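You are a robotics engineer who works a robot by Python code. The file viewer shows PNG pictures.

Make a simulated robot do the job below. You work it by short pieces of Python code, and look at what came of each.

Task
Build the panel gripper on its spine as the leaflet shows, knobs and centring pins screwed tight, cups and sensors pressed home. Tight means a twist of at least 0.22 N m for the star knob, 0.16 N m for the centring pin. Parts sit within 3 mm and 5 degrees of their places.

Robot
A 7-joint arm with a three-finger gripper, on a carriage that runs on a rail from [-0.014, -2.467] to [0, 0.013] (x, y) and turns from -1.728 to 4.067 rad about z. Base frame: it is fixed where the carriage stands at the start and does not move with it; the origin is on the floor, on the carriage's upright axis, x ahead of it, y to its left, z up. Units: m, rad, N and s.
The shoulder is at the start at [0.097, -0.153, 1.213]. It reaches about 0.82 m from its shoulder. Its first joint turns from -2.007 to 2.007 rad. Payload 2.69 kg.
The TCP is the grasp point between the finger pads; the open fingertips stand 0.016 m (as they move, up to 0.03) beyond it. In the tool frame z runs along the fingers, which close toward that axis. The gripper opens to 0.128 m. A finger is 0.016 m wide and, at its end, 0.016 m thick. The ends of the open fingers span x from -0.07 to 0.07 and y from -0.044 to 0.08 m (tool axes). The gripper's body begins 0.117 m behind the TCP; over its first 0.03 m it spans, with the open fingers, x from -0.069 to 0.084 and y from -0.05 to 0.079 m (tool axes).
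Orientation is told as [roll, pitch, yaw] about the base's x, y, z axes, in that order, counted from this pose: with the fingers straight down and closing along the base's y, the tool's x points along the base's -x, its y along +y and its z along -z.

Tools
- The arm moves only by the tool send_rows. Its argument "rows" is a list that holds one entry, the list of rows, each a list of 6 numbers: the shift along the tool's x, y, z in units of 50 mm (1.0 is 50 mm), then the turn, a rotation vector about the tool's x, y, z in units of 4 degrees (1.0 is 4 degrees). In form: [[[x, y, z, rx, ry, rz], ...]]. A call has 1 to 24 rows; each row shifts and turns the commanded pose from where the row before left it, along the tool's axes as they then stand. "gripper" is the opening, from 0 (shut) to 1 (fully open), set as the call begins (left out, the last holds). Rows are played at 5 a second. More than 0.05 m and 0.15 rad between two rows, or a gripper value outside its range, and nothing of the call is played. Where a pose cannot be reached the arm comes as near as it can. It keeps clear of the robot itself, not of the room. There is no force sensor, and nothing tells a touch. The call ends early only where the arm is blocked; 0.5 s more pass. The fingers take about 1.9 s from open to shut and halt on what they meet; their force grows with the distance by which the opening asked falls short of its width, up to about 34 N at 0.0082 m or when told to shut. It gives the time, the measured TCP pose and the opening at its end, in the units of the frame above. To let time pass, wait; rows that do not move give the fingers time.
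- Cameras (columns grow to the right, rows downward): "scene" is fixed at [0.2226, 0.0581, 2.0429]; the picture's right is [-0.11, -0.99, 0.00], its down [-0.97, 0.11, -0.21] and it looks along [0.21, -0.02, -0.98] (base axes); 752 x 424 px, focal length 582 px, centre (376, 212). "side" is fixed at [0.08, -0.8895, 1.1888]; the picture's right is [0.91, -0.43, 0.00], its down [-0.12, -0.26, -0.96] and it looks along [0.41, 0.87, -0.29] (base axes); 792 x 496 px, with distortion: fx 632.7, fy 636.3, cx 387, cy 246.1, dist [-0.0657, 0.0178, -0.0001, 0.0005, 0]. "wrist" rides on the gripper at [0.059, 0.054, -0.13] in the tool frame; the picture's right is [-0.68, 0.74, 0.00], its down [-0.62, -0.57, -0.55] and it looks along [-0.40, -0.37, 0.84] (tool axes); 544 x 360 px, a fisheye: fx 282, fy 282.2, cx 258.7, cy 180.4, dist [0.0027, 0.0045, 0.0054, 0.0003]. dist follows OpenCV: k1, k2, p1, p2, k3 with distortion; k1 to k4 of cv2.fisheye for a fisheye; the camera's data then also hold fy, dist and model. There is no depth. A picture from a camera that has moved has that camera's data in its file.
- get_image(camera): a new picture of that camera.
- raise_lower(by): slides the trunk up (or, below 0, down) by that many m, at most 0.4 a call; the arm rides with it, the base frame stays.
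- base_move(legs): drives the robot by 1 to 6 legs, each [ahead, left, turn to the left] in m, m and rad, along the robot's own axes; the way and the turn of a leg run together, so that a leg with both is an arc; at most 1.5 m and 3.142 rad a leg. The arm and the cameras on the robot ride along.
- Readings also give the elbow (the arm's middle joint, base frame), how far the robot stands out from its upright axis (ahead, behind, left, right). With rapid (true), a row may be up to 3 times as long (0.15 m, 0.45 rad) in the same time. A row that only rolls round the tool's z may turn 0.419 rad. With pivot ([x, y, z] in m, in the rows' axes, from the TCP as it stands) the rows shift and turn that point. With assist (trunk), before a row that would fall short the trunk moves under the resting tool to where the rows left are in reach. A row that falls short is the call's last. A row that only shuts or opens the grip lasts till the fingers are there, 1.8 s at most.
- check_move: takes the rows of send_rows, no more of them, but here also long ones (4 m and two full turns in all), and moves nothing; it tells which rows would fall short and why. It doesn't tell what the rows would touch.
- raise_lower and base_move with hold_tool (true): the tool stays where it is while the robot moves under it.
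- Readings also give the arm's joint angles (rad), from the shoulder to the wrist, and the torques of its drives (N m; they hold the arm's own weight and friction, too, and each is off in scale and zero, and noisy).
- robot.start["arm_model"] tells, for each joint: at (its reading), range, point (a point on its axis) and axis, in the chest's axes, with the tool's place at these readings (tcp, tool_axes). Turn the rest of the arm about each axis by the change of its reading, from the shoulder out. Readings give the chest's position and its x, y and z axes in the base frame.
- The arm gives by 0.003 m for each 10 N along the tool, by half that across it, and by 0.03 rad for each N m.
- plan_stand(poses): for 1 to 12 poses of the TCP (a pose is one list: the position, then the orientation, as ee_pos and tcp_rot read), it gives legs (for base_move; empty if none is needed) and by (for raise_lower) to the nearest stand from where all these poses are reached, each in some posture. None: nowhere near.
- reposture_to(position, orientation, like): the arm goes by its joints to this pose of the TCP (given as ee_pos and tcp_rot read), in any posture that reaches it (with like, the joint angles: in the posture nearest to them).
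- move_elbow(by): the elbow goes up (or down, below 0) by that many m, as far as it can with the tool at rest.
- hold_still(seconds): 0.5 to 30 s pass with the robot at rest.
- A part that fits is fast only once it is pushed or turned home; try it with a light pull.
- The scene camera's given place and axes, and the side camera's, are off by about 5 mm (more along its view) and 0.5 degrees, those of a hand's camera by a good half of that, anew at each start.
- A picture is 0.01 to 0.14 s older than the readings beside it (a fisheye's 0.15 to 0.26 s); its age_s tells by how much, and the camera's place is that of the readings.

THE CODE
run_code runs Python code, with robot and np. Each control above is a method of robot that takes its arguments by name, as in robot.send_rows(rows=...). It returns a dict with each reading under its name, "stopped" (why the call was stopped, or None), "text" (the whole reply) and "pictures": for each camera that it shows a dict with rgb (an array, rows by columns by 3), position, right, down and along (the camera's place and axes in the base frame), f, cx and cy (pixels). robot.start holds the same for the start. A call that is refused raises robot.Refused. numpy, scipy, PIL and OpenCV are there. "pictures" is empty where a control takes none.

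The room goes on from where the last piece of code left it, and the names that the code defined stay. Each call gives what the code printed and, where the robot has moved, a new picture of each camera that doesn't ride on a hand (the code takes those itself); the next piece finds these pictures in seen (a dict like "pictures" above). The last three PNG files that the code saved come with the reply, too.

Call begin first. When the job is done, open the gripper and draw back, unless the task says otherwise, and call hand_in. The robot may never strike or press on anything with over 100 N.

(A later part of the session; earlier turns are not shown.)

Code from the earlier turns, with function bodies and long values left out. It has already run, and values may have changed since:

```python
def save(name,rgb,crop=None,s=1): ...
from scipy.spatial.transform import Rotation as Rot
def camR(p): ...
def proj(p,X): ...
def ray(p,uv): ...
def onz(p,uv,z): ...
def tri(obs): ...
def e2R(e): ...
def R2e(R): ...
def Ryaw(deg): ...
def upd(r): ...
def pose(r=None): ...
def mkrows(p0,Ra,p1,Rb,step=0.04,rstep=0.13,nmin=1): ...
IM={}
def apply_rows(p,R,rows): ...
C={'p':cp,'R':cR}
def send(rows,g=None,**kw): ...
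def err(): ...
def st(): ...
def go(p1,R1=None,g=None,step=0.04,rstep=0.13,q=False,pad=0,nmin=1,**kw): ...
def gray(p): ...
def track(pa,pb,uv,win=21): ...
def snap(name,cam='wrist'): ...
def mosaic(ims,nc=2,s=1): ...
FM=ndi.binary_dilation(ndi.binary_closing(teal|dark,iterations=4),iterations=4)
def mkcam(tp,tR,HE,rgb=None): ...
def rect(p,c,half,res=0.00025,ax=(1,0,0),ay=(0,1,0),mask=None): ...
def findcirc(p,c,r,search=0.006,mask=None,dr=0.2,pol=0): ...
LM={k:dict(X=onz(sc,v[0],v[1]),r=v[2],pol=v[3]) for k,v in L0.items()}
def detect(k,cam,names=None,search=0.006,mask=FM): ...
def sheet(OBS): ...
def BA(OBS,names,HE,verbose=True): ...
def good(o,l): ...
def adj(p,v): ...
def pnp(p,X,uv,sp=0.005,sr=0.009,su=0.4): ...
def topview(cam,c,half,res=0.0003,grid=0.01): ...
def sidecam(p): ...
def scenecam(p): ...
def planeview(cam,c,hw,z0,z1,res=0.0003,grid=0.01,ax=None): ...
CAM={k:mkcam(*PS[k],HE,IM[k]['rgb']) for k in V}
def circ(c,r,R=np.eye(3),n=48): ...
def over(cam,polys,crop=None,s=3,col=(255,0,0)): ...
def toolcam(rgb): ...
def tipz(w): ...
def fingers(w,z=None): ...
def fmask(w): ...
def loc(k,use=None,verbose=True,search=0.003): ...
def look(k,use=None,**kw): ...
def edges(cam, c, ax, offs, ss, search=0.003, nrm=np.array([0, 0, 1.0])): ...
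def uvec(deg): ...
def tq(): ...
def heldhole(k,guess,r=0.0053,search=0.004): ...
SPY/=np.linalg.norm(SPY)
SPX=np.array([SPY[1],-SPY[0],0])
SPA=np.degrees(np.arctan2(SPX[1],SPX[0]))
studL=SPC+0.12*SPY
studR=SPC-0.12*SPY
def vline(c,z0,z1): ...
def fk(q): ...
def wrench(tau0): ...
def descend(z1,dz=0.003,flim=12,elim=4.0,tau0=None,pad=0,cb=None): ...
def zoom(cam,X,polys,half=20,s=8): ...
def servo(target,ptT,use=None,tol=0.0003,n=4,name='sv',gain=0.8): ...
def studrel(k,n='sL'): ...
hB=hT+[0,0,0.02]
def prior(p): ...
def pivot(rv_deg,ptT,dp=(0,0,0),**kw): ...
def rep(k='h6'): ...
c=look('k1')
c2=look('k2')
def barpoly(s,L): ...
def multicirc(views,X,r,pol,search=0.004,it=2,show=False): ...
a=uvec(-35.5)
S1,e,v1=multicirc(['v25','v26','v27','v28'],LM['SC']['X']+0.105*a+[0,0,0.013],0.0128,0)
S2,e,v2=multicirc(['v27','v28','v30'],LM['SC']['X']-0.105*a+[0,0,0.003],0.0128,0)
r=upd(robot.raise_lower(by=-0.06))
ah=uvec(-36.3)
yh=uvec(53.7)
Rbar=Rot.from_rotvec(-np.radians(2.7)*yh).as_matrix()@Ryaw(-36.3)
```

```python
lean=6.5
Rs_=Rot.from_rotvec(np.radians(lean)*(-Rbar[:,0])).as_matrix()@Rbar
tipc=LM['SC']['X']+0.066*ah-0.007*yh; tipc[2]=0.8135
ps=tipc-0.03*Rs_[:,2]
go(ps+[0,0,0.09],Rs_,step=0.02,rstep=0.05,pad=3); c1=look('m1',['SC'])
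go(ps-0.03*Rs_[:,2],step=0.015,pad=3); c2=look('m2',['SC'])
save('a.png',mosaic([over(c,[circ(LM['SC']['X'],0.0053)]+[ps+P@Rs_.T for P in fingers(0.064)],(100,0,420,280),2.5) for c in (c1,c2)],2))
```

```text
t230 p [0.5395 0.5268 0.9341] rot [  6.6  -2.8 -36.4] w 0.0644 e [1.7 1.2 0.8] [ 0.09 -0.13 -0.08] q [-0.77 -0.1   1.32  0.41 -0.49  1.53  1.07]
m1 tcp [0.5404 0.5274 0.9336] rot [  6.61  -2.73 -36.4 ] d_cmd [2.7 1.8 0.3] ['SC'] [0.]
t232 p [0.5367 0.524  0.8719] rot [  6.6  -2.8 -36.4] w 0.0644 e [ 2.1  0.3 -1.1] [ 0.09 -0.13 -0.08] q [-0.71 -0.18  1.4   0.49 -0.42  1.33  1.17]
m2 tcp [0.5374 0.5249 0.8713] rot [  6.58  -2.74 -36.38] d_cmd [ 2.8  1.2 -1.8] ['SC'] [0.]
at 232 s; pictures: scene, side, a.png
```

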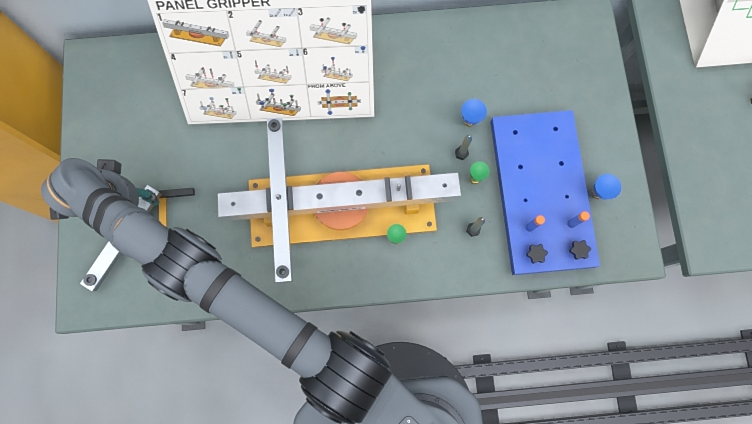

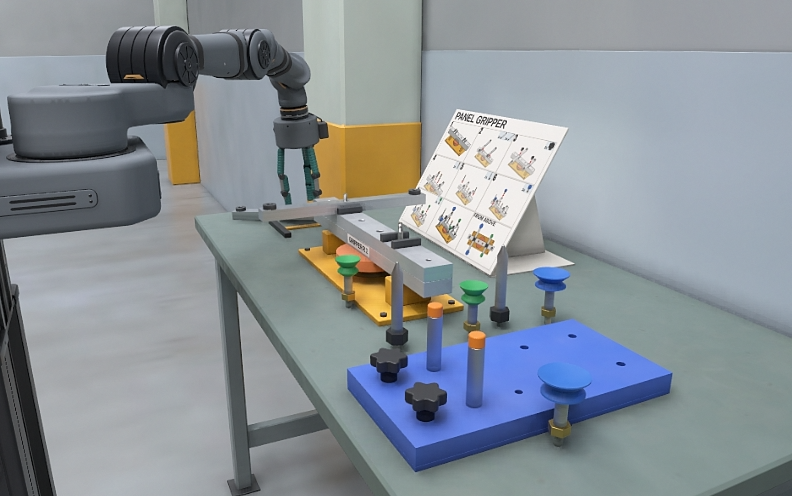

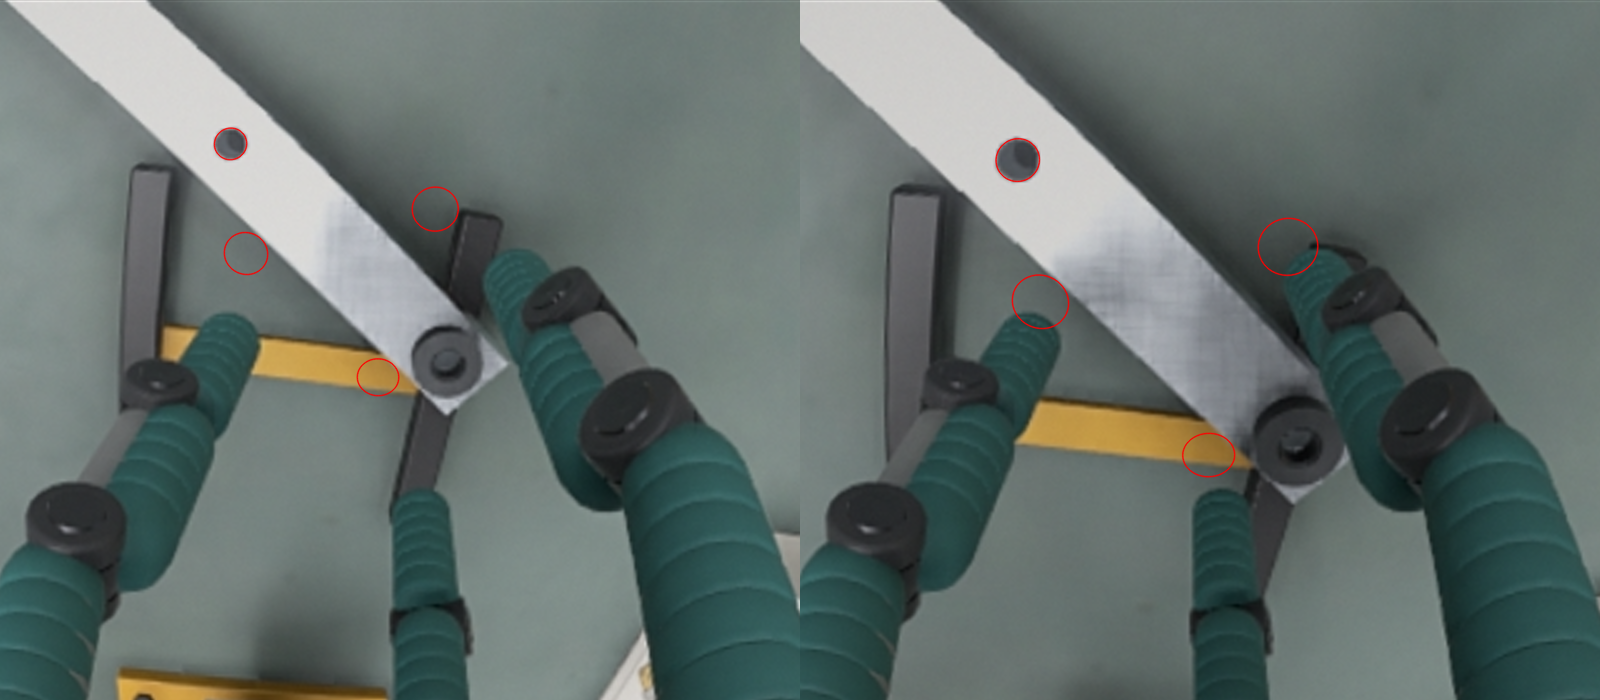

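```python
ps2=ps+[-0.003,-0.002,0.001]
go(ps2-0.022*Rs_[:,2],pad=1); tau0=tq()
for d in [0.014,0.007,0.003,0]:
    go(ps2-d*Rs_[:,2],q=True,pad=1); print(err()[0].round(1),wrench(tau0).round(1))
c1=look('m3',['SC'])
go(C['p']+[0.001,0.001,0],q=True)
for g in [0.42,0.36,0.3,0.0]:
    send([[0]*6]*3,g); st()
print(wrench(tau0).round(1))
c2=look('m4',[])
go(C['p']+[0,0,0.035],step=0.007,pad=3)
c3=look('m5',[])
for k in ['m4','m5']: heldhole(k,[0.066,0.008,0.015],search=0.006)
save('a.png',mosaic([c['rgb'] for c in (c1,c2,c3)],2,1.5))
```

```text
t232 p [0.5362 0.5238 0.8632] rot [  6.6  -2.8 -36.4] w 0.0644 e [ 3.7  1.6 -2.9] [ 0.09 -0.13 -0.08] q [-0.68 -0.22  1.4   0.53 -0.41  1.28  1.2 ]
[ 2.4  1.2 -1.6] [-0.5 -0.5  0.3  0. ]
[ 5.3 -0.9 -0.3] [-0.4 -0.9  0.2  0. ]
[ 4.2  0.7 -0.9] [-0.6 -0.1  0.3  0.1]
[ 3.4  2.  -1.2] [-0.4 -0.1 -0.3  0.1]
m3 tcp [0.5385 0.524  0.8433] rot [  6.56  -2.75 -36.41] d_cmd [ 3.8  0.4 -1. ] ['SC'] [0.]
t236 p [0.538  0.5257 0.8435] rot [  6.6  -2.9 -36.6] w 0.0529 e [ 2.2  1.1 -0.8] [-0.03 -0.19 -0.25] q [-0.75 -0.12  1.5   0.41 -0.42  1.32  1.16]
t237 p [0.5381 0.5256 0.8435] rot [  6.6  -2.9 -36.6] w 0.0461 e [ 2.3  1.  -0.8] [-0.03 -0.19 -0.25] q [-0.75 -0.12  1.5   0.41 -0.42  1.32  1.16]
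t239 p [0.5384 0.5236 0.844 ] rot [  6.5  -2.9 -36.6] w 0.0456 e [ 2.6 -1.  -0.3] [-0.12 -0.12 -0.26] q [-0.77 -0.1   1.51  0.39 -0.42  1.34  1.14]
t240 p [0.5384 0.5237 0.844 ] rot [  6.4  -2.8 -36.5] w 0.0456 e [ 2.6 -0.9 -0.3] [-0.13 -0.04 -0.2 ] q [-0.78 -0.09  1.51  0.37 -0.43  1.35  1.14]
[ 0.5 -1.8  2.9  0. ]
m4 tcp [0.5388 0.5244 0.8447] rot [  6.44  -2.77 -36.43] d_cmd [ 3.  -0.2  0.4] [] []
t241 p [0.5387 0.5261 0.8784] rot [  6.5  -2.8 -36.3] w 0.0456 e [ 2.9  1.5 -0.9] [-0.04 -0.11 -0.02] q [-0.74 -0.14  1.4   0.47 -0.43  1.36  1.14]
m5 tcp [0.539  0.5261 0.8788] rot [  6.54  -2.79 -36.34] d_cmd [ 3.2  1.6 -0.5] [] []
m4 hole in tool [67.1141  7.6046 15.    ] r 5.45 rms 0.09 frac 1.00
  edges [(np.float64(-15.4), np.float64(0.12), 35, 0.07), (np.float64(15.42), np.float64(0.15), 28, 0.07)]
m5 hole in tool [67.1888  7.8721 15.    ] r 5.50 rms 0.08 frac 1.00
  edges [(np.float64(-15.47), np.float64(0.28), 35, 0.09), (np.float64(15.25), np.float64(0.24), 28, 0.06)]
at 241 s; pictures: scene, side, a.png
```

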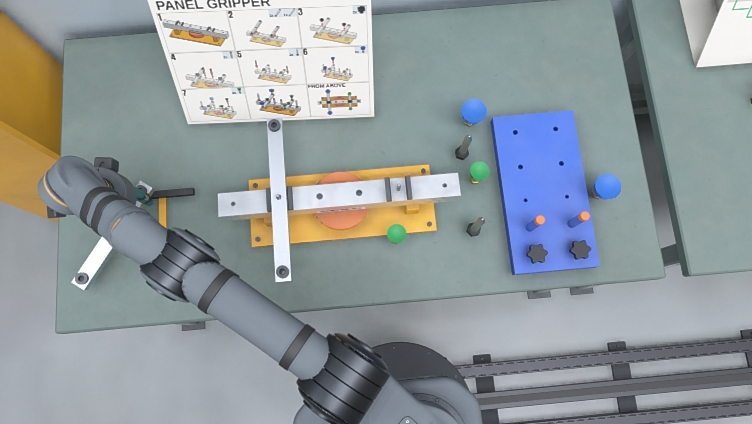

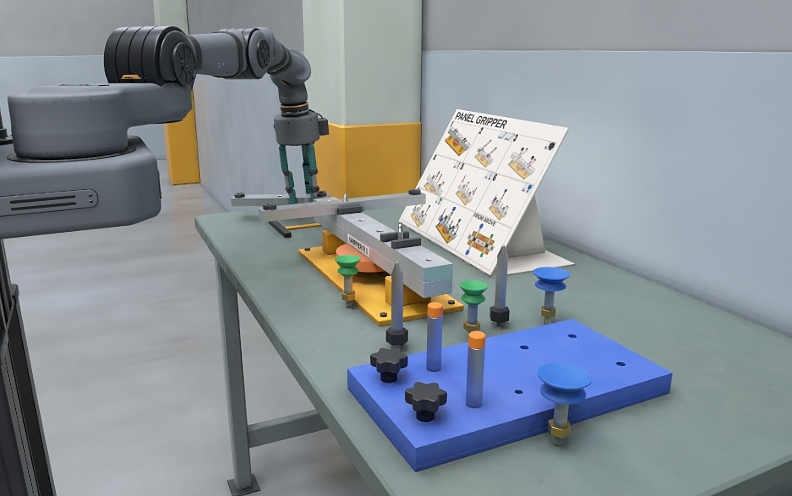

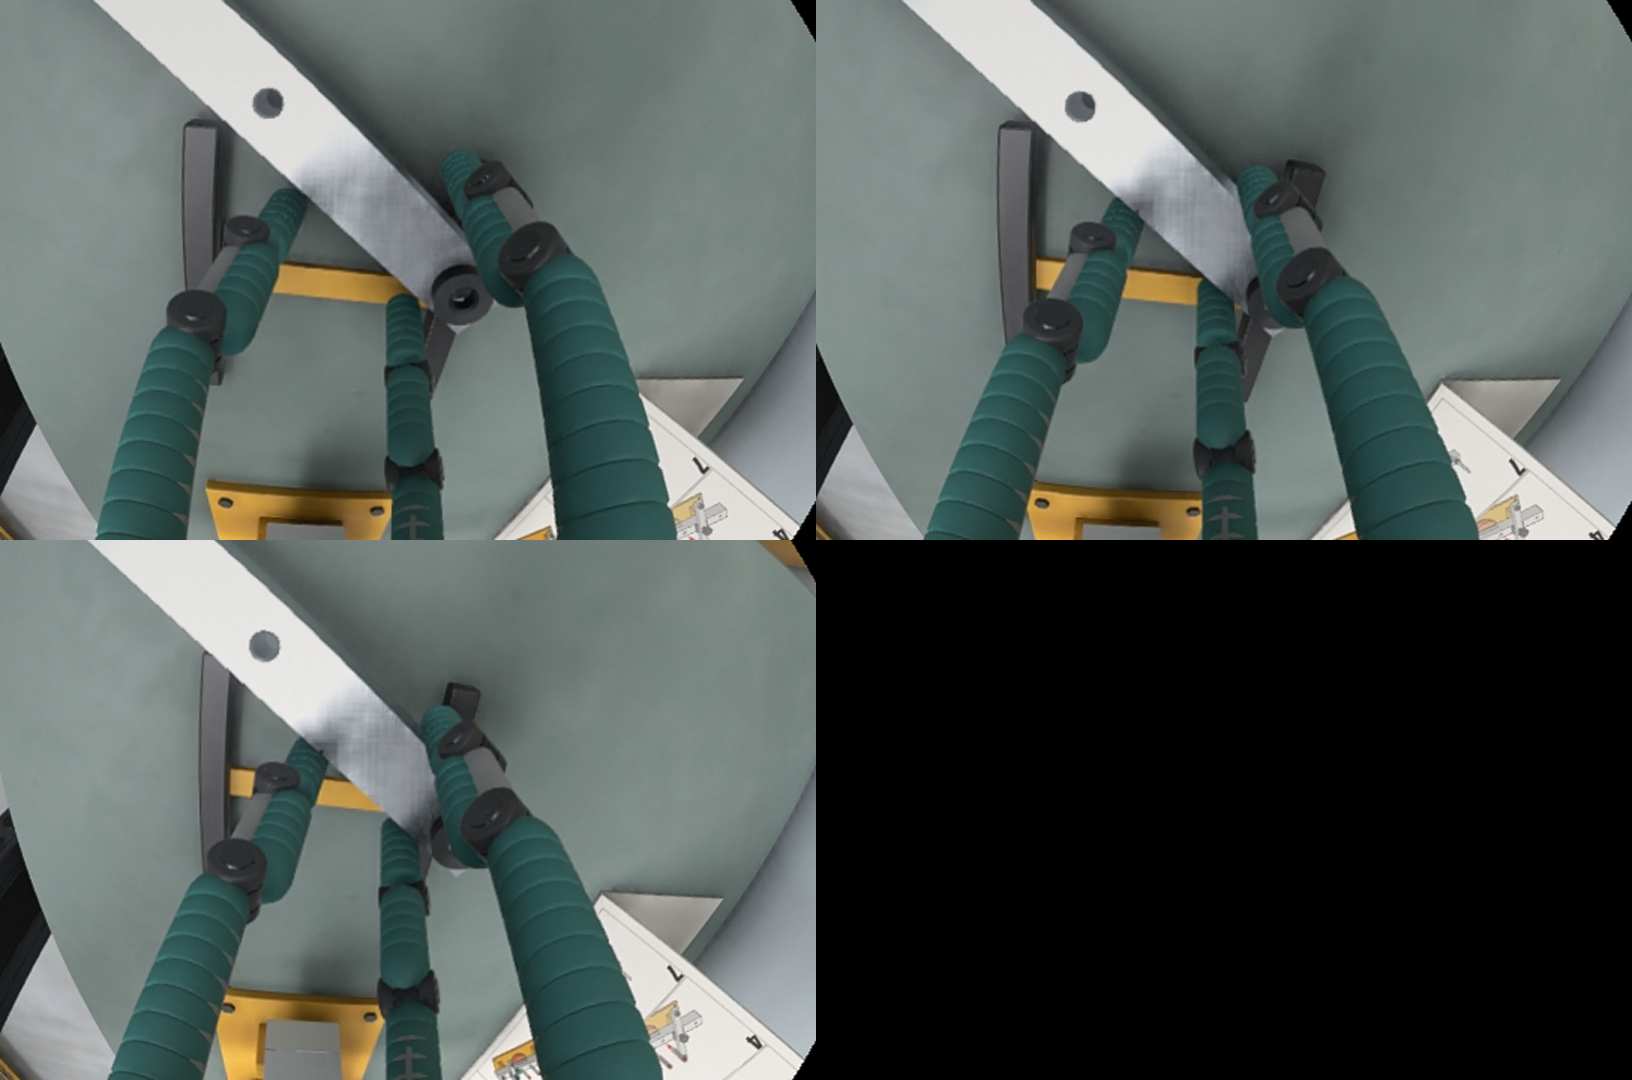

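```python
go(C['p']+[-0.02,-0.02,0.02],step=0.02,q=True)
Rd=Ryaw(-90); Rd=Rot.from_rotvec(np.radians(6.0)*(-Rd[:,0])).as_matrix()@Rd
go([0.385,0.41,0.895],Rd,step=0.015,rstep=0.08,pad=2)
go([0.385,0.41,0.846],step=0.012,pad=2); tau0=tq()
descend(0.832,0.002,tau0=tau0,flim=5,elim=3)
c1=look('m6',[]); heldhole('m6',[0.067,0.008,0.015])
send([[0]*6]*3,0.35); send([[0]*6]*3,0.52); st()
go(C['p']+[0,0,0.04],step=0.01,q=True); go(C['p']+[0,0,0.02],-90,pad=3)
c=look('m7'); o=findcirc(c,C['p']*[1,1,0]+[0.008,0.067,0.8205],0.0053,0.008,c['mask'],pol=1); print(o['X'],o['r'],o['rms'])
print(edges(c,o['X'],uvec(90),[-0.015,0.015],np.arange(-0.08,0.08,0.004)))
save('a.png',mosaic([c1['rgb'],c['rgb']],2,1.5))
```

```text
t245 p [0.3889 0.4117 0.8909] rot [  5.8  -0.4 -90. ] w 0.0456 e [ 3.9  1.7 -4.1] [-0.4   0.21 -0.01] q [-0.24 -0.96  0.84  1.67 -0.35  0.71  2.72]
t246 p [0.3872 0.4094 0.8438] rot [  6.    0.3 -90. ] w 0.0456 e [ 2.2 -0.6 -2.2] [0.29 0.04 0.05] q [-0.22 -0.98  0.96  1.66 -0.34  0.57  2.8 ]
z 0.8440 e [ 1.4  0.5 -1.6] a [0.3 0.  0. ] F [-1.7 -0.2  1.8] Mz 0.05 w 0.0456
z 0.8420 e [ 3.3  1.3 -1. ] a [0.3 0.  0. ] F [-1.7 -0.2  1.9] Mz 0.07 w 0.0456
z 0.8400 e [ 4.5  1.8 -1.9] a [0.3 0.  0. ] F [-0.5  0.1  0.5] Mz 0.03 w 0.0456
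z 0.8380 e [ 3.5  1.7 -1.7] a [ 0.3  0.  -0.1] F [-0.9 -0.1 -0.4] Mz 0.02 w 0.0456
z 0.8360 e [ 3.1  0.7 -1.4] a [ 0.6  0.2 -0. ] F [-0.7 -0.   4.2] Mz 0.05 w 0.0449
z 0.8340 e [3.1 0.3 0.6] a [ 0.6  0.2 -0. ] F [-1. -2. 10.] Mz 0.12 w 0.0449
contact
m6 tcp [0.3884 0.4111 0.8348] rot [  5.84   0.57 -89.97] d_cmd [3.4 1.1 0.8] [] []
m6 hole in tool [67.2355  7.8644 15.    ] r 5.43 rms 0.07 frac 1.00
  edges [(np.float64(-15.27), np.float64(0.39), 36, 0.07), (np.float64(15.27), np.float64(0.27), 28, 0.05)]
t252 p [0.3883 0.411  0.8328] rot [  6.1   0.  -90.1] w 0.0667 e [ 3.3  1.  -1.2] [-0.   -0.13 -0.07] q [-0.22 -0.98  1.    1.64 -0.36  0.55  2.83]
t254 p [0.389  0.4081 0.8936] rot [  0.2   0.2 -90.1] w 0.0667 e [ 4.  -1.9 -0.4] [ 0.17 -0.17 -0.07] q [-0.24 -0.89  0.85  1.62 -0.2   0.77  2.5 ]
m7 tcp [0.3892 0.4084 0.8934] rot [  0.11   0.12 -90.07] d_cmd [ 4.2 -1.6 -0.6] [] []
[0.3997 0.4773 0.8205] 0.0052492405306377435 0.10720637347741659
[(np.float64(-15.19), np.float64(-0.34), 27, 0.08), (np.float64(15.3), np.float64(-0.31), 38, 0.13)]
at 254 s; pictures: scene, side, a.png
```

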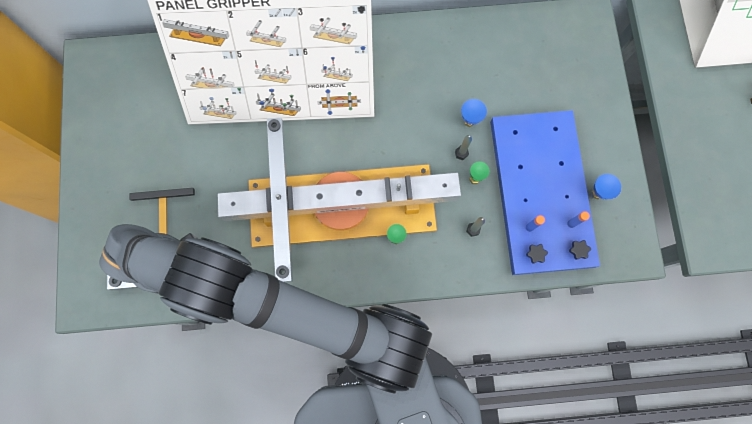

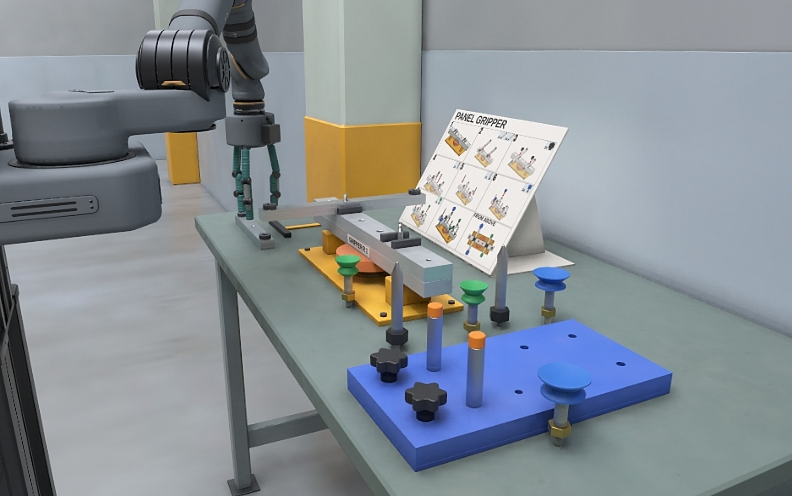

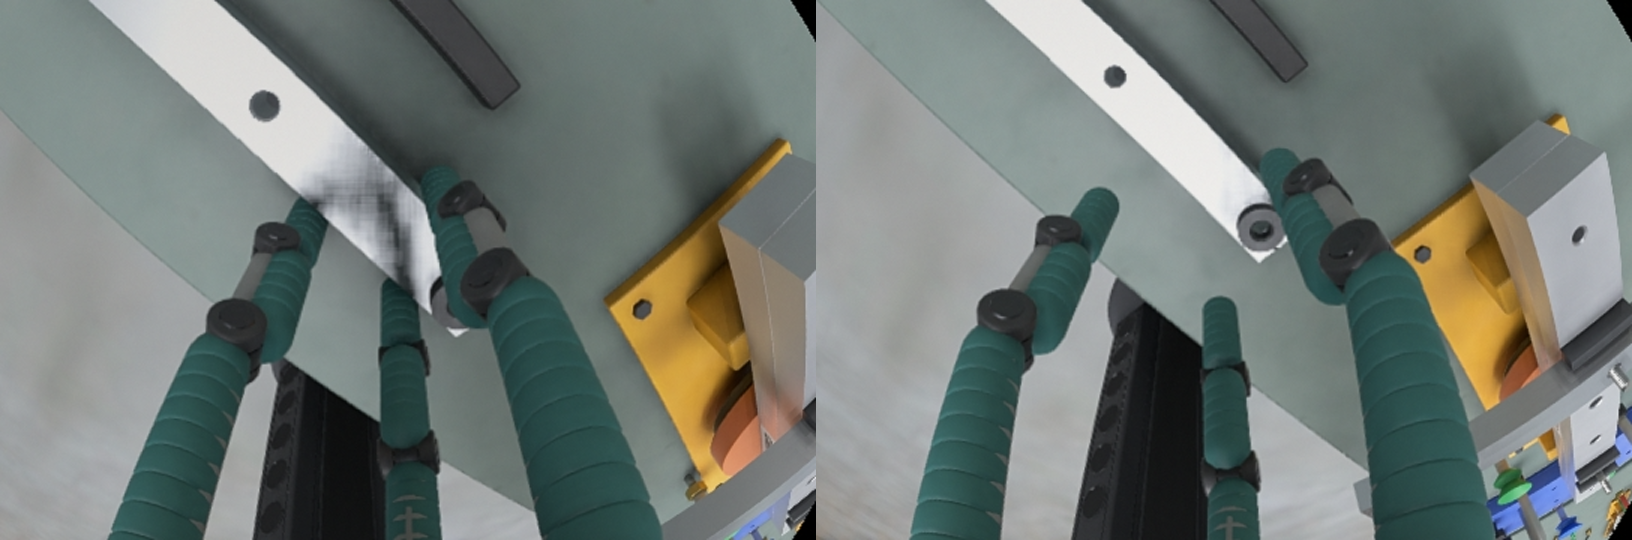

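```python
C['p']=C['p']+[0.003,0.0005,-0.0013]
Rg=Ryaw(-90.2); pg=o['X']-0.068*Rg[:,0]-0.0083*Rg[:,1]; pg[2]=0.833
go([pg[0],pg[1],0.86],Rg,step=0.015,pad=1); go(pg,step=0.008,pad=2)
c1=look('m8',[]); heldhole('m8',[0.068,0.008,0.0125])
for g in [0.42,0.36,0.3,0.0]:
    send([[0]*6]*3,g)
st(); c2=look('m9',[]); zrel=c2['tp'][2]-0.8205; print(zrel)
go(C['p']+[0,0,0.03],step=0.008,pad=2)
c3=look('m10',[])
for k in ['m9','m10']: hT=heldhole(k,[0.068,0.008,0.0135])
save('a.png',mosaic([c['rgb'] for c in (c1,c3)],2,1.5))
```

```text
t255 p [0.3902 0.4115 0.8602] rot [  0.2  -0.1 -90.5] w 0.0667 e [-1.   2.2  0.2] [-0.12 -0.17 -0.27] q [-0.24 -0.88  0.94  1.6  -0.18  0.7   2.53]
t256 p [0.392  0.4099 0.833 ] rot [  0.2  -0.1 -90.5] w 0.0667 e [ 0.8  0.6 -0. ] [-0.12 -0.17 -0.27] q [-0.24 -0.88  1.01  1.58 -0.17  0.64  2.54]
m8 tcp [0.3922 0.4095 0.8331] rot [  0.09  -0.08 -90.35] d_cmd [1.  0.2 0.1] [] []
m8 hole in tool [68.2021  7.3482 12.5   ] r 5.41 rms 0.06 frac 1.00
  edges [(np.float64(-15.31), np.float64(-0.1), 36, 0.06), (np.float64(15.18), np.float64(-0.13), 28, 0.05)]
t260 p [0.392  0.4101 0.8329] rot [  0.1  -0.2 -90.2] w 0.0451 e [ 0.8  0.8 -0.1] [-0.17 -0.06 -0.04] q [-0.24 -0.88  1.01  1.58 -0.17  0.64  2.54]
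m9 tcp [0.3915 0.4106 0.8336] rot [  0.04  -0.07 -90.23] d_cmd [0.3 1.3 0.6] [] []
0.0130714001502934
t262 p [0.3902 0.41   0.8629] rot [  0.1  -0.1 -90.4] w 0.0448 e [-1.   0.7 -0.1] [-0.06 -0.06 -0.16] q [-0.24 -0.89  0.93  1.61 -0.18  0.7   2.52]
m10 tcp [0.3902 0.4098 0.8627] rot [  0.04   0.   -90.28] d_cmd [-0.9  0.5 -0.3] [] []
m9 hole in tool [67.5525  7.396  13.5   ] r 5.42 rms 0.09 frac 1.00
  edges [(np.float64(-15.3), np.float64(0.07), 36, 0.06), (np.float64(15.28), np.float64(0.08), 28, 0.04)]
m10 hole in tool [67.5499  7.4984 13.5   ] r 5.48 rms 0.10 frac 1.00
  edges [(np.float64(-15.39), np.float64(0.06), 36, 0.06), (np.float64(15.18), np.float64(0.1), 28, 0.05)]
at 262 s; pictures: scene, side, a.png
```

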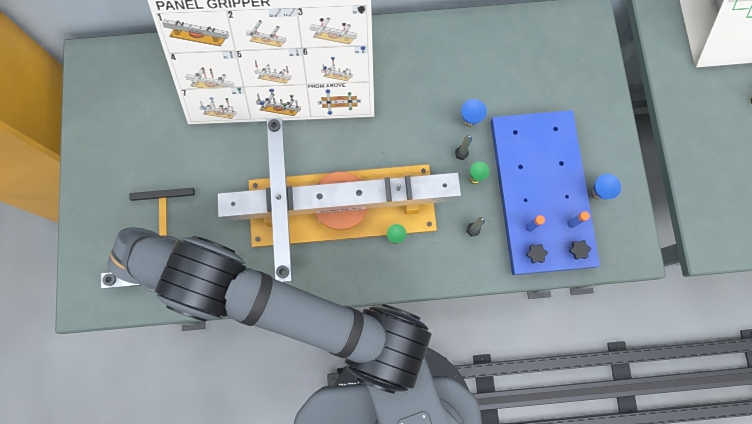

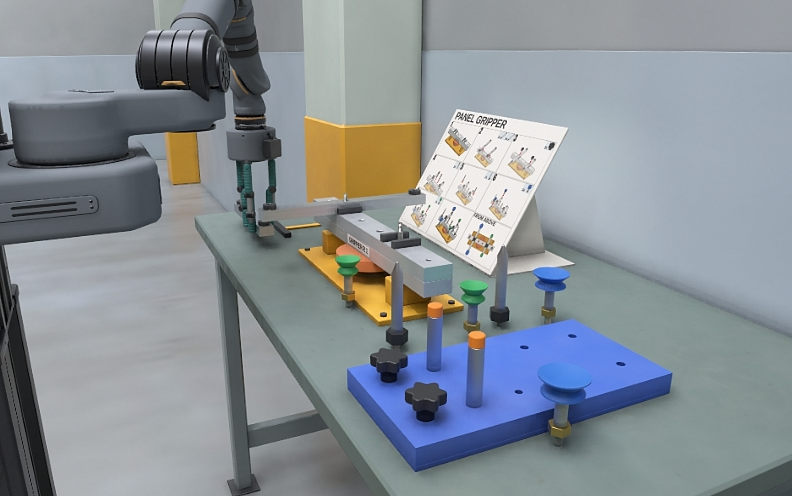

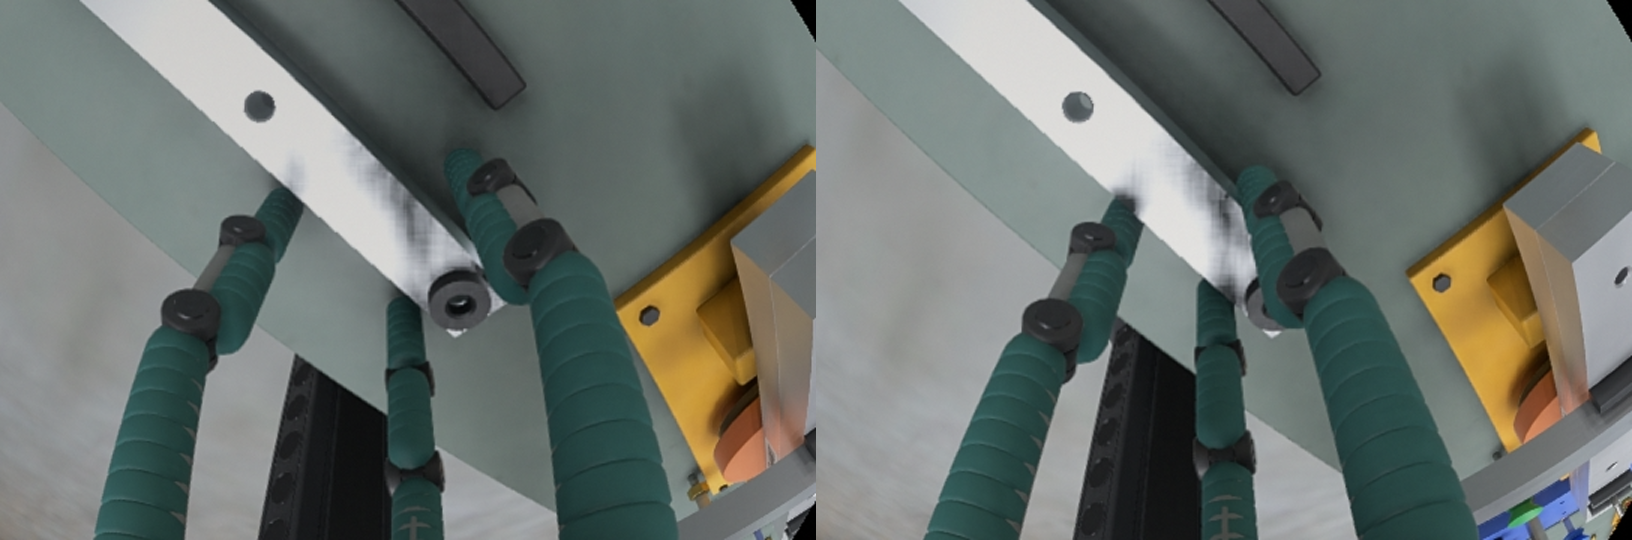

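```python
hT=np.array([0.0675,0.00765,0.013]); hB=hT+[0,0,0.02]
go([0.39,0.43,1.005],step=0.025,q=True)
go([0.54,0.33,1.005],-30,step=0.025,rstep=0.09,q=True)
Rp=Ryaw(SPA+0.2); pp=studR-Rp@hT
go([pp[0],pp[1],1.005],Rp,step=0.025,rstep=0.09,pad=2)
go([pp[0],pp[1],0.973],step=0.01,pad=3)
c=servo(studR,hB,n=4,gain=0.7); c=look('n1'); heldhole('n1',hT)
save('a.png',over(c,[circ(studR+[0,0,0.034],0.003)],None,2))
```

```text
t272 p [ 0.5845 -0.0286  1.0068] rot [-0.1  0.1 -0.5] w 0.0448 e [-3.   0.2  1.8] [-0.06  0.06 -0.33] q [ 0.47 -0.57  0.54  1.67 -0.3   1.09 -0.18]
t273 p [ 0.5852 -0.0292  0.9735] rot [-0.1  0.1 -0.5] w 0.0448 e [-2.3 -0.4  0.5] [-0.06  0.06 -0.27] q [ 0.47 -0.58  0.62  1.71 -0.25  0.94 -0.13]
  servo [1.63 1.   0.  ] z 0.9414 [-0.05  0.03 -0.37]
  servo [ 0.51 -0.47  0.  ] z 0.9417 [ 0.01  0.06 -0.38]
  servo [-0.06 -0.24  0.  ] z 0.9417 [ 0.    0.06 -0.38]
n1 tcp [ 0.5876 -0.0288  0.9747] rot [ 0.    0.06 -0.38] d_cmd [-1.4 -0.4  1.7] ['hR'] [0.1]
n1 hole in tool [67.5062  7.6448 13.    ] r 5.52 rms 0.08 frac 1.00
  edges [(np.float64(-15.18), np.float64(-0.0), 36, 0.06), (np.float64(15.13), np.float64(0.11), 28, 0.03)]
at 274 s; pictures: scene, side, a.png
```

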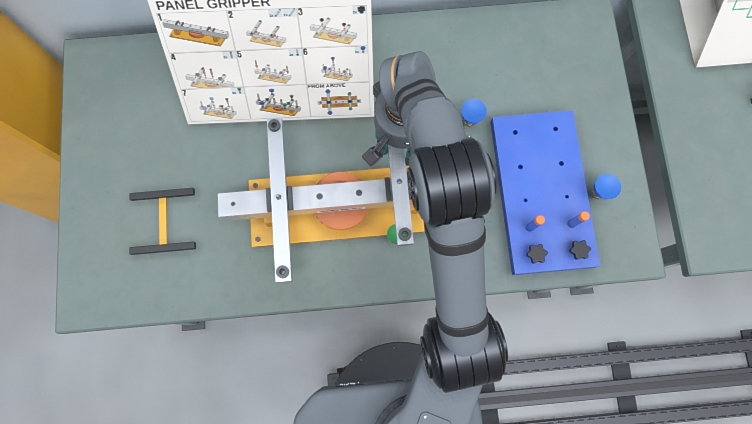

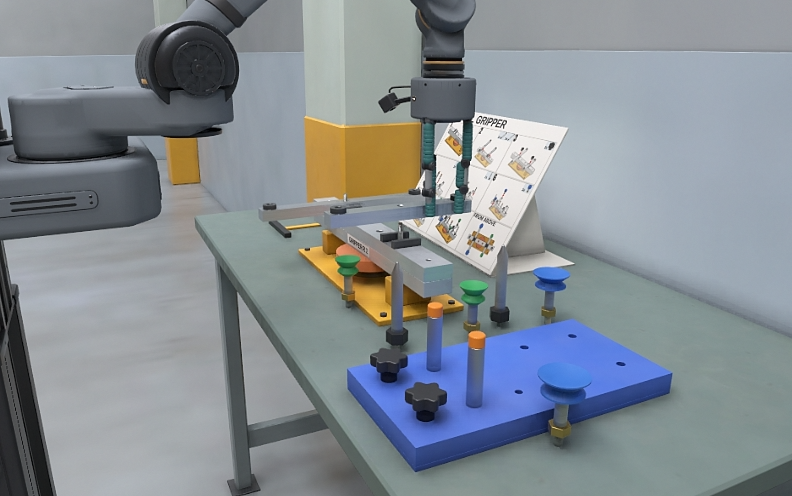

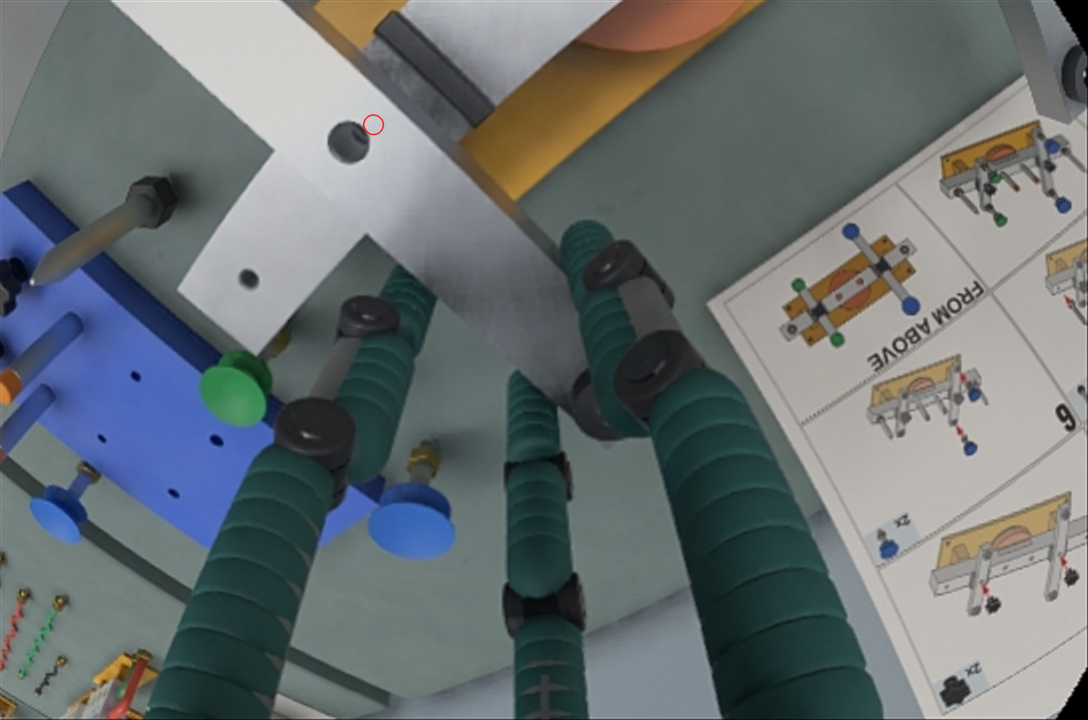

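```python
PPshort=C['p'].copy()
go(np.r_[C['p'][:2],1.005],step=0.015,q=True)
go([0.54,0.33,1.005],-30,step=0.025,rstep=0.09,q=True)
go([0.39,0.43,1.005],-90,step=0.025,rstep=0.09,q=True)
go([0.391,0.41,0.845],step=0.02,pad=2); tau0=tq()
descend(0.830,0.002,tau0=tau0,flim=4,elim=3)
send([[0]*6]*3,0.35); send([[0]*6]*3,0.52); st()
go(C['p']+[0,0,0.04],step=0.012,q=True); go([0.40,0.41,1.0],step=0.03,q=True)
go([0.44,0.10,1.0],-40,g=0.7,q=True)
G2=LM['G2']['X']; print(G2)
go([G2[0],G2[1],0.985],0,pad=3)
c=look('p1'); o=findcirc(c,G2,0.02,0.003,c['mask'],dr=0.08); print(o['X'],o['r'],o['rms'],o['frac'])
save('a.png',over(c,[circ(G2,0.02)],None,2))
```

```text
t285 p [0.3918 0.4091 0.8428] rot [ -0.1   0.  -90. ] w 0.0448 e [ 0.8 -0.9 -2.2] [-0.    0.06  0.05] q [-0.3  -0.81  0.97  1.64 -0.16  0.61  2.52]
z 0.8430 e [-0.3  0.5 -0.6] a [-0.   0.1  0. ] F [-0.4 -0.3  1.2] Mz 0.04 w 0.0448
z 0.8410 e [ 0.   0.2 -0.3] a [-0.   0.1  0. ] F [-0.5 -0.1  1.5] Mz 0.03 w 0.0448
z 0.8390 e [-0.4 -0.1 -0.3] a [-0.   0.1  0. ] F [-0.5 -0.6  0.9] Mz 0.02 w 0.0448
z 0.8370 e [ 0.5  1.4 -0.7] a [-0.   0.1  0. ] F [-0.1  0.2  0.2] Mz -0.01 w 0.0448
z 0.8350 e [0.3 1.2 1.4] a [-0.1  0.2  0. ] F [-1.2 -0.2  1.4] Mz 0.05 w 0.0448
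z 0.8330 e [-0.3  0.  -0.6] a [ 0.1 -0.1  0. ] F [-0.7  0.3  1.8] Mz 0.02 w 0.0448
z 0.8310 e [-0.3  0.4  1.3] a [ 0.1 -0.2  0. ] F [-0.6 -3.1  8.8] Mz 0.02 w 0.0448
contact
t291 p [0.3911 0.4109 0.8315] rot [  0.2   0.1 -90.3] w 0.0663 e [0.1 0.9 0.5] [ 0.11 -0.23 -0.3 ] q [-0.31 -0.8   1.01  1.62 -0.16  0.59  2.54]
[ 0.4332 -0.0095  0.8826]
t298 p [ 0.4293 -0.0096  0.9846] rot [-0.1  0.1 -0.1] w 0.0896 e [-3.9 -0.1 -0.4] [-0.11  0.06 -0.11] q [ 0.59 -0.91  0.24  2.36 -0.17  0.63  0.16]
p1 tcp [ 0.4303 -0.0093  0.9849] rot [-0.04 -0.01 -0.07] d_cmd [-2.9  0.2 -0.1] ['hS1'] [0.1]
[ 0.4327 -0.0094  0.8826] 0.020038177182080202 0.6389800525054604 1.0
at 298 s; pictures: scene, side, a.png
```

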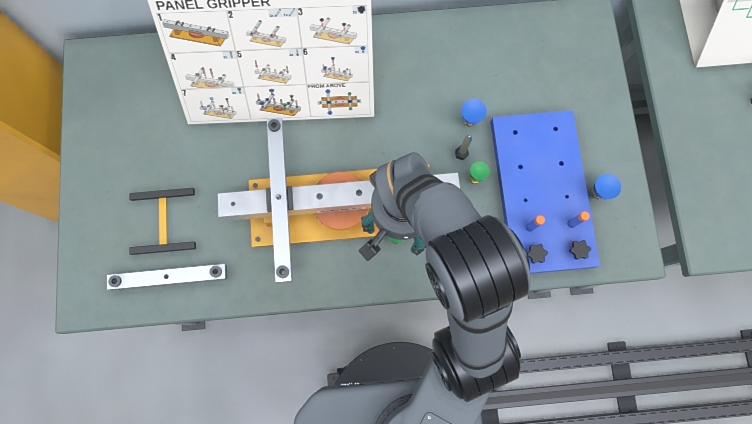

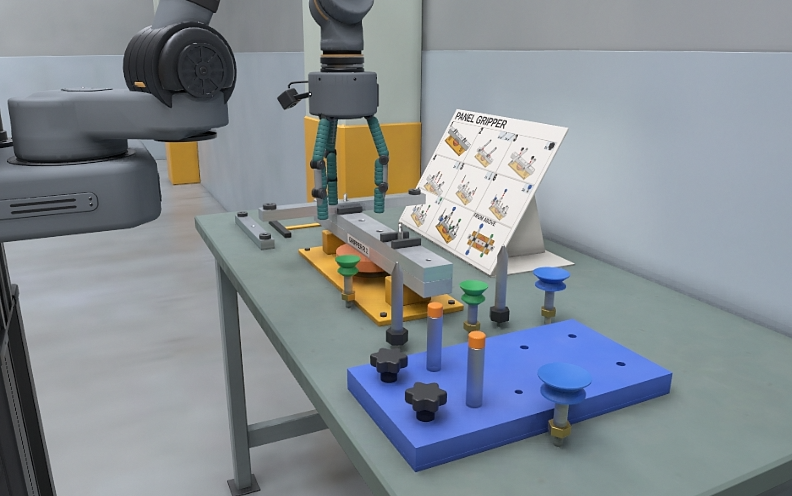

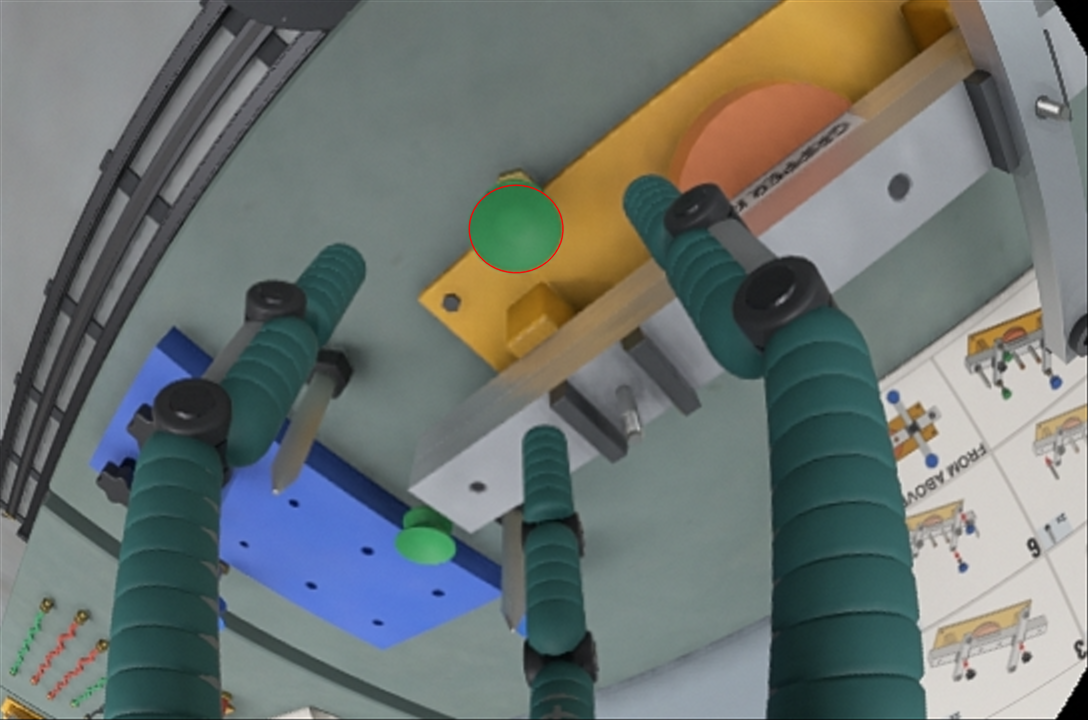

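```python
def relcirc(k,X,r,pol=0,search=0.004,dr=0.08):
    c=CAM[k]; o=findcirc(c,X,r,search,c['mask'],dr=dr,pol=pol)
    if o is None: return None,None
    # where the tool axis meets that height
    t=(X[2]-c['tp'][2])/c['tR'][2,2]; ax=c['tp']+t*c['tR'][:,2]
    return o['X']-ax,o
def centre(X,r,k='cc',n=4,tol=0.0004,pol=0,use=None):
    for i in range(n):
        c=look(k,use,verbose=False); d,o=relcirc(k,X,r,pol)
        if d is None: print('  not found'); return None
        print('  centre d',(d[:2]*1000).round(2),'X',o['X'],'r %.2f rms %.2f frac %.2f'%(o['r']*1000,o['rms'],o['frac']),'z %.4f'%c['tp'][2])
        if abs(o['r']-r)>0.001: print('  bad radius'); return None
        if np.linalg.norm(d)<tol or i==n-1: break
        go(C['p']+0.75*np.r_[d[:2],0],q=True,pad=2)
    return d
go([G2[0]+0.001,G2[1],0.925],g=0.47,step=0.015,pad=3)
d=centre(G2,0.02,'p2',n=2,tol=0.001)
if d is not None:
    go(np.r_[C['p'][:2],0.889],step=0.008,pad=2)
    d=centre(G2,0.02,'p3')
snap('ps','side')
save('a.png',mosaic([over(CAM[k],[circ(G2,0.02)],(150,40,400,260),3) for k in ['p2','p3']],2))
save('b.png',planeview(sidecam(IM['ps']),G2,0.06,0.79,0.94,0.00025))
```

```text
t300 p [ 0.4301 -0.0092  0.9245] rot [-0.1  0.1 -0.1] w 0.0602 e [-4.1  0.3 -0.5] [-0.11  0.06 -0.11] q [ 0.6  -0.92  0.44  2.41 -0.09  0.33  0.25]
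  centre d [1.77 0.14] X [ 0.4331 -0.0093  0.8826] r 20.19 rms 0.77 frac 1.00 z 0.9255
  centre d [0.05 0.02] X [ 0.433  -0.0096  0.8826] r 20.24 rms 0.72 frac 1.00 z 0.9257
t302 p [ 0.4337 -0.0078  0.89  ] rot [-0.1  0.1 -0.2] w 0.0602 e [-1.8  1.6  1. ] [-0.11  0.06 -0.23] q [ 0.69 -1.03  0.61  2.36 -0.06  0.2   0.31]
  centre d [-0.31  0.21] X [ 0.4334 -0.0095  0.8826] r 19.98 rms 0.51 frac 0.88 z 0.8897
at 302 s; pictures: scene, side, a.png, b.png
```

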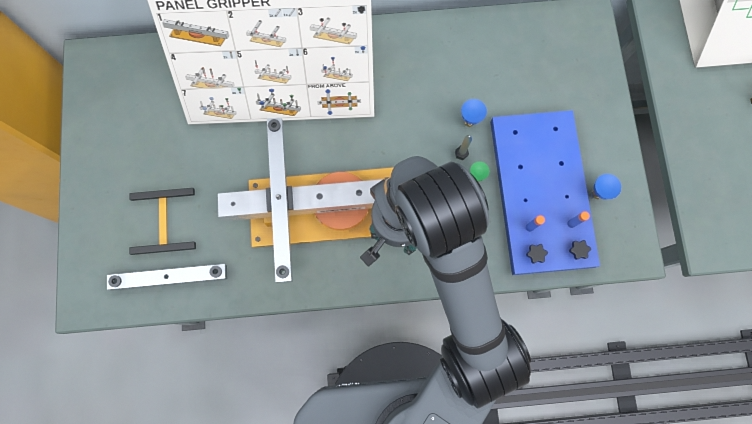

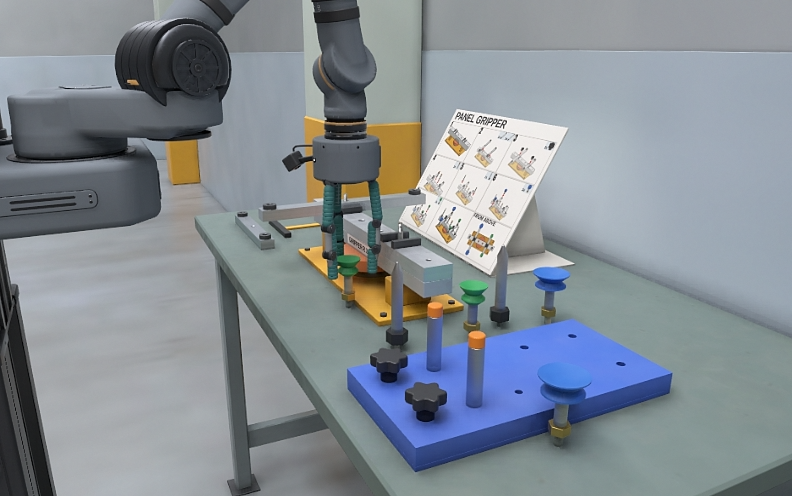

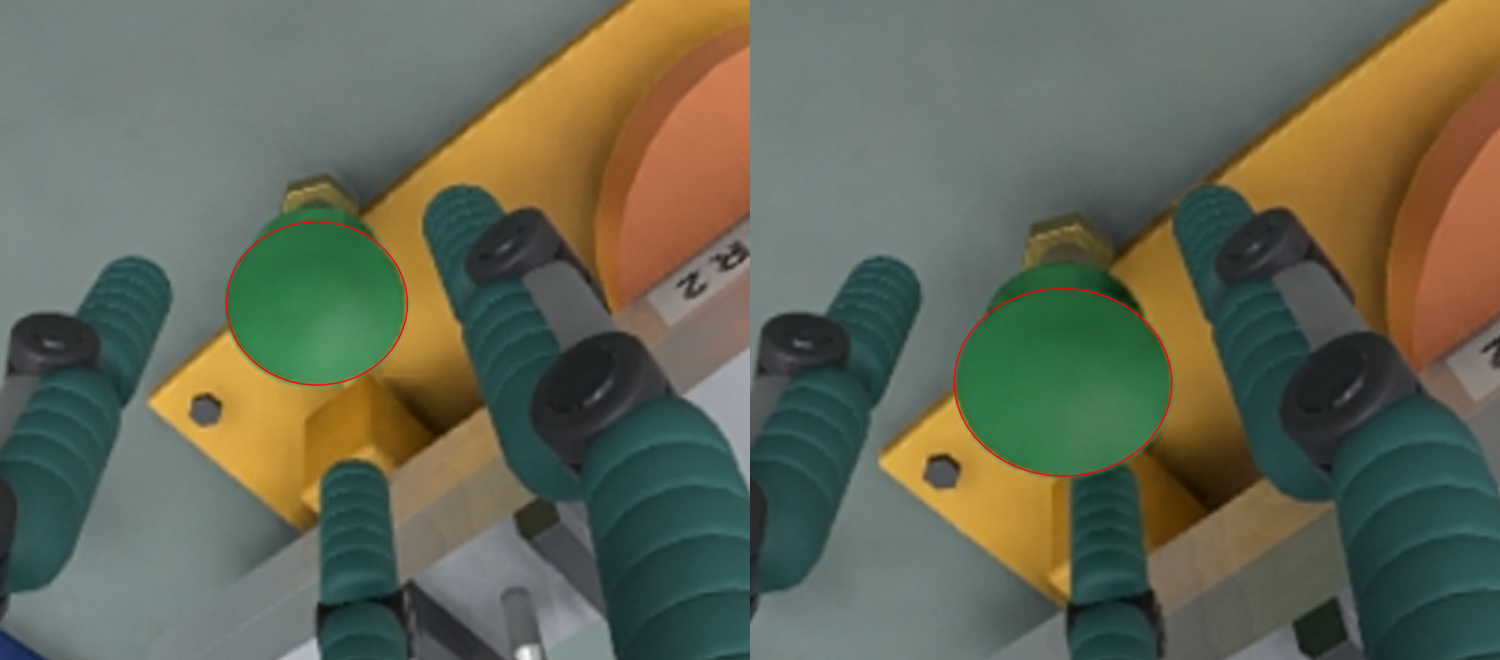

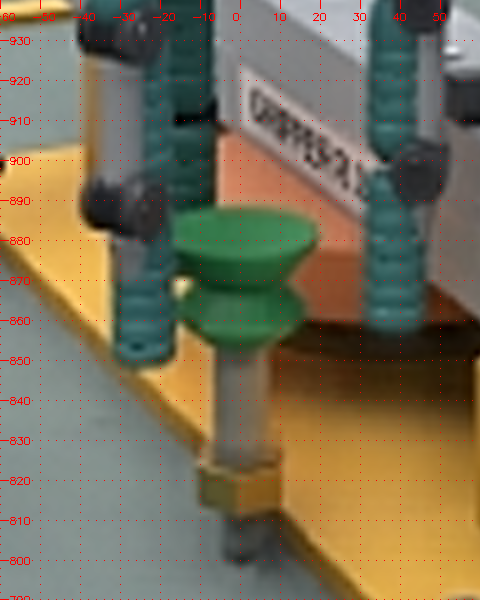

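```python
for g in [0.38,0.335,0.30,0.22]:
    send([[0]*6]*3,g); st()
c=look('p4'); d,o=relcirc('p4',G2,0.02); print(d*1000,o['r'])
zg=c['tp'][2]
go(C['p']+[0,0,0.02],step=0.006,pad=2)
c=look('p5'); snap('ps','side')
def hexa(c,r,a0,R=np.eye(3)):
    t=np.radians(a0+np.arange(7)*60); return np.array(c)+r*(np.cos(t)[:,None]*R[:,0]+np.sin(t)[:,None]*R[:,1])
def cupmodel(zl,rl,rb): # tool frame; zl = lip height in the tool
    return [circ([0,0,zl],rl),circ([0,0,zl+0.0195],rb),circ([0,0,zl+0.0575],0.0115),circ([0,0,zl+0.0675],0.0115),circ([0,0,zl+0.082],0.005)]
zl=zg-0.8826
save('a.png',mosaic([over(toolcam(IM[k]['rgb']),cupmodel(zl,0.02,0.017),(200,90,330,220),5) for k in ['p3','p4','p5']],3))
save('b.png',planeview(sidecam(IM['ps']),c['tp'],0.05,0.80,0.94,0.0002))
```

```text
t303 p [ 0.4337 -0.0077  0.89  ] rot [-0.1  0.1 -0.1] w 0.0483 e [-1.8  1.7  1. ] [-0.11  0.06 -0.11] q [ 0.69 -1.03  0.61  2.36 -0.06  0.2   0.31]
t304 p [ 0.4337 -0.0077  0.89  ] rot [-0.1  0.1 -0.1] w 0.0426 e [-1.8  1.7  1. ] [-0.11  0.06 -0.11] q [ 0.69 -1.03  0.61  2.36 -0.06  0.2   0.31]
t305 p [ 0.4337 -0.0077  0.89  ] rot [-0.1  0.1 -0.1] w 0.0384 e [-1.8  1.7  1. ] [-0.11  0.06 -0.11] q [ 0.69 -1.03  0.61  2.36 -0.06  0.2   0.31]
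t306 p [ 0.4337 -0.0077  0.89  ] rot [-0.1  0.1 -0.1] w 0.0366 e [-1.8  1.7  1. ] [-0.11  0.06 -0.11] q [ 0.69 -1.03  0.61  2.36 -0.06  0.2   0.31]
p4 tcp [ 0.4338 -0.0096  0.8897] rot [-0.06  0.   -0.1 ] d_cmd [-1.8 -0.2  0.7] ['hS2'] [0.]
Traceback (most recent call last):
  File "code42", line 4, in <module>
    c=look('p4'); d,o=relcirc('p4',G2,0.02); print(d*1000,o['r'])
                                                   ~^~~~~
TypeError: unsupported operand type(s) for *: 'NoneType' and 'int'
at 306 s; pictures: scene, side
```

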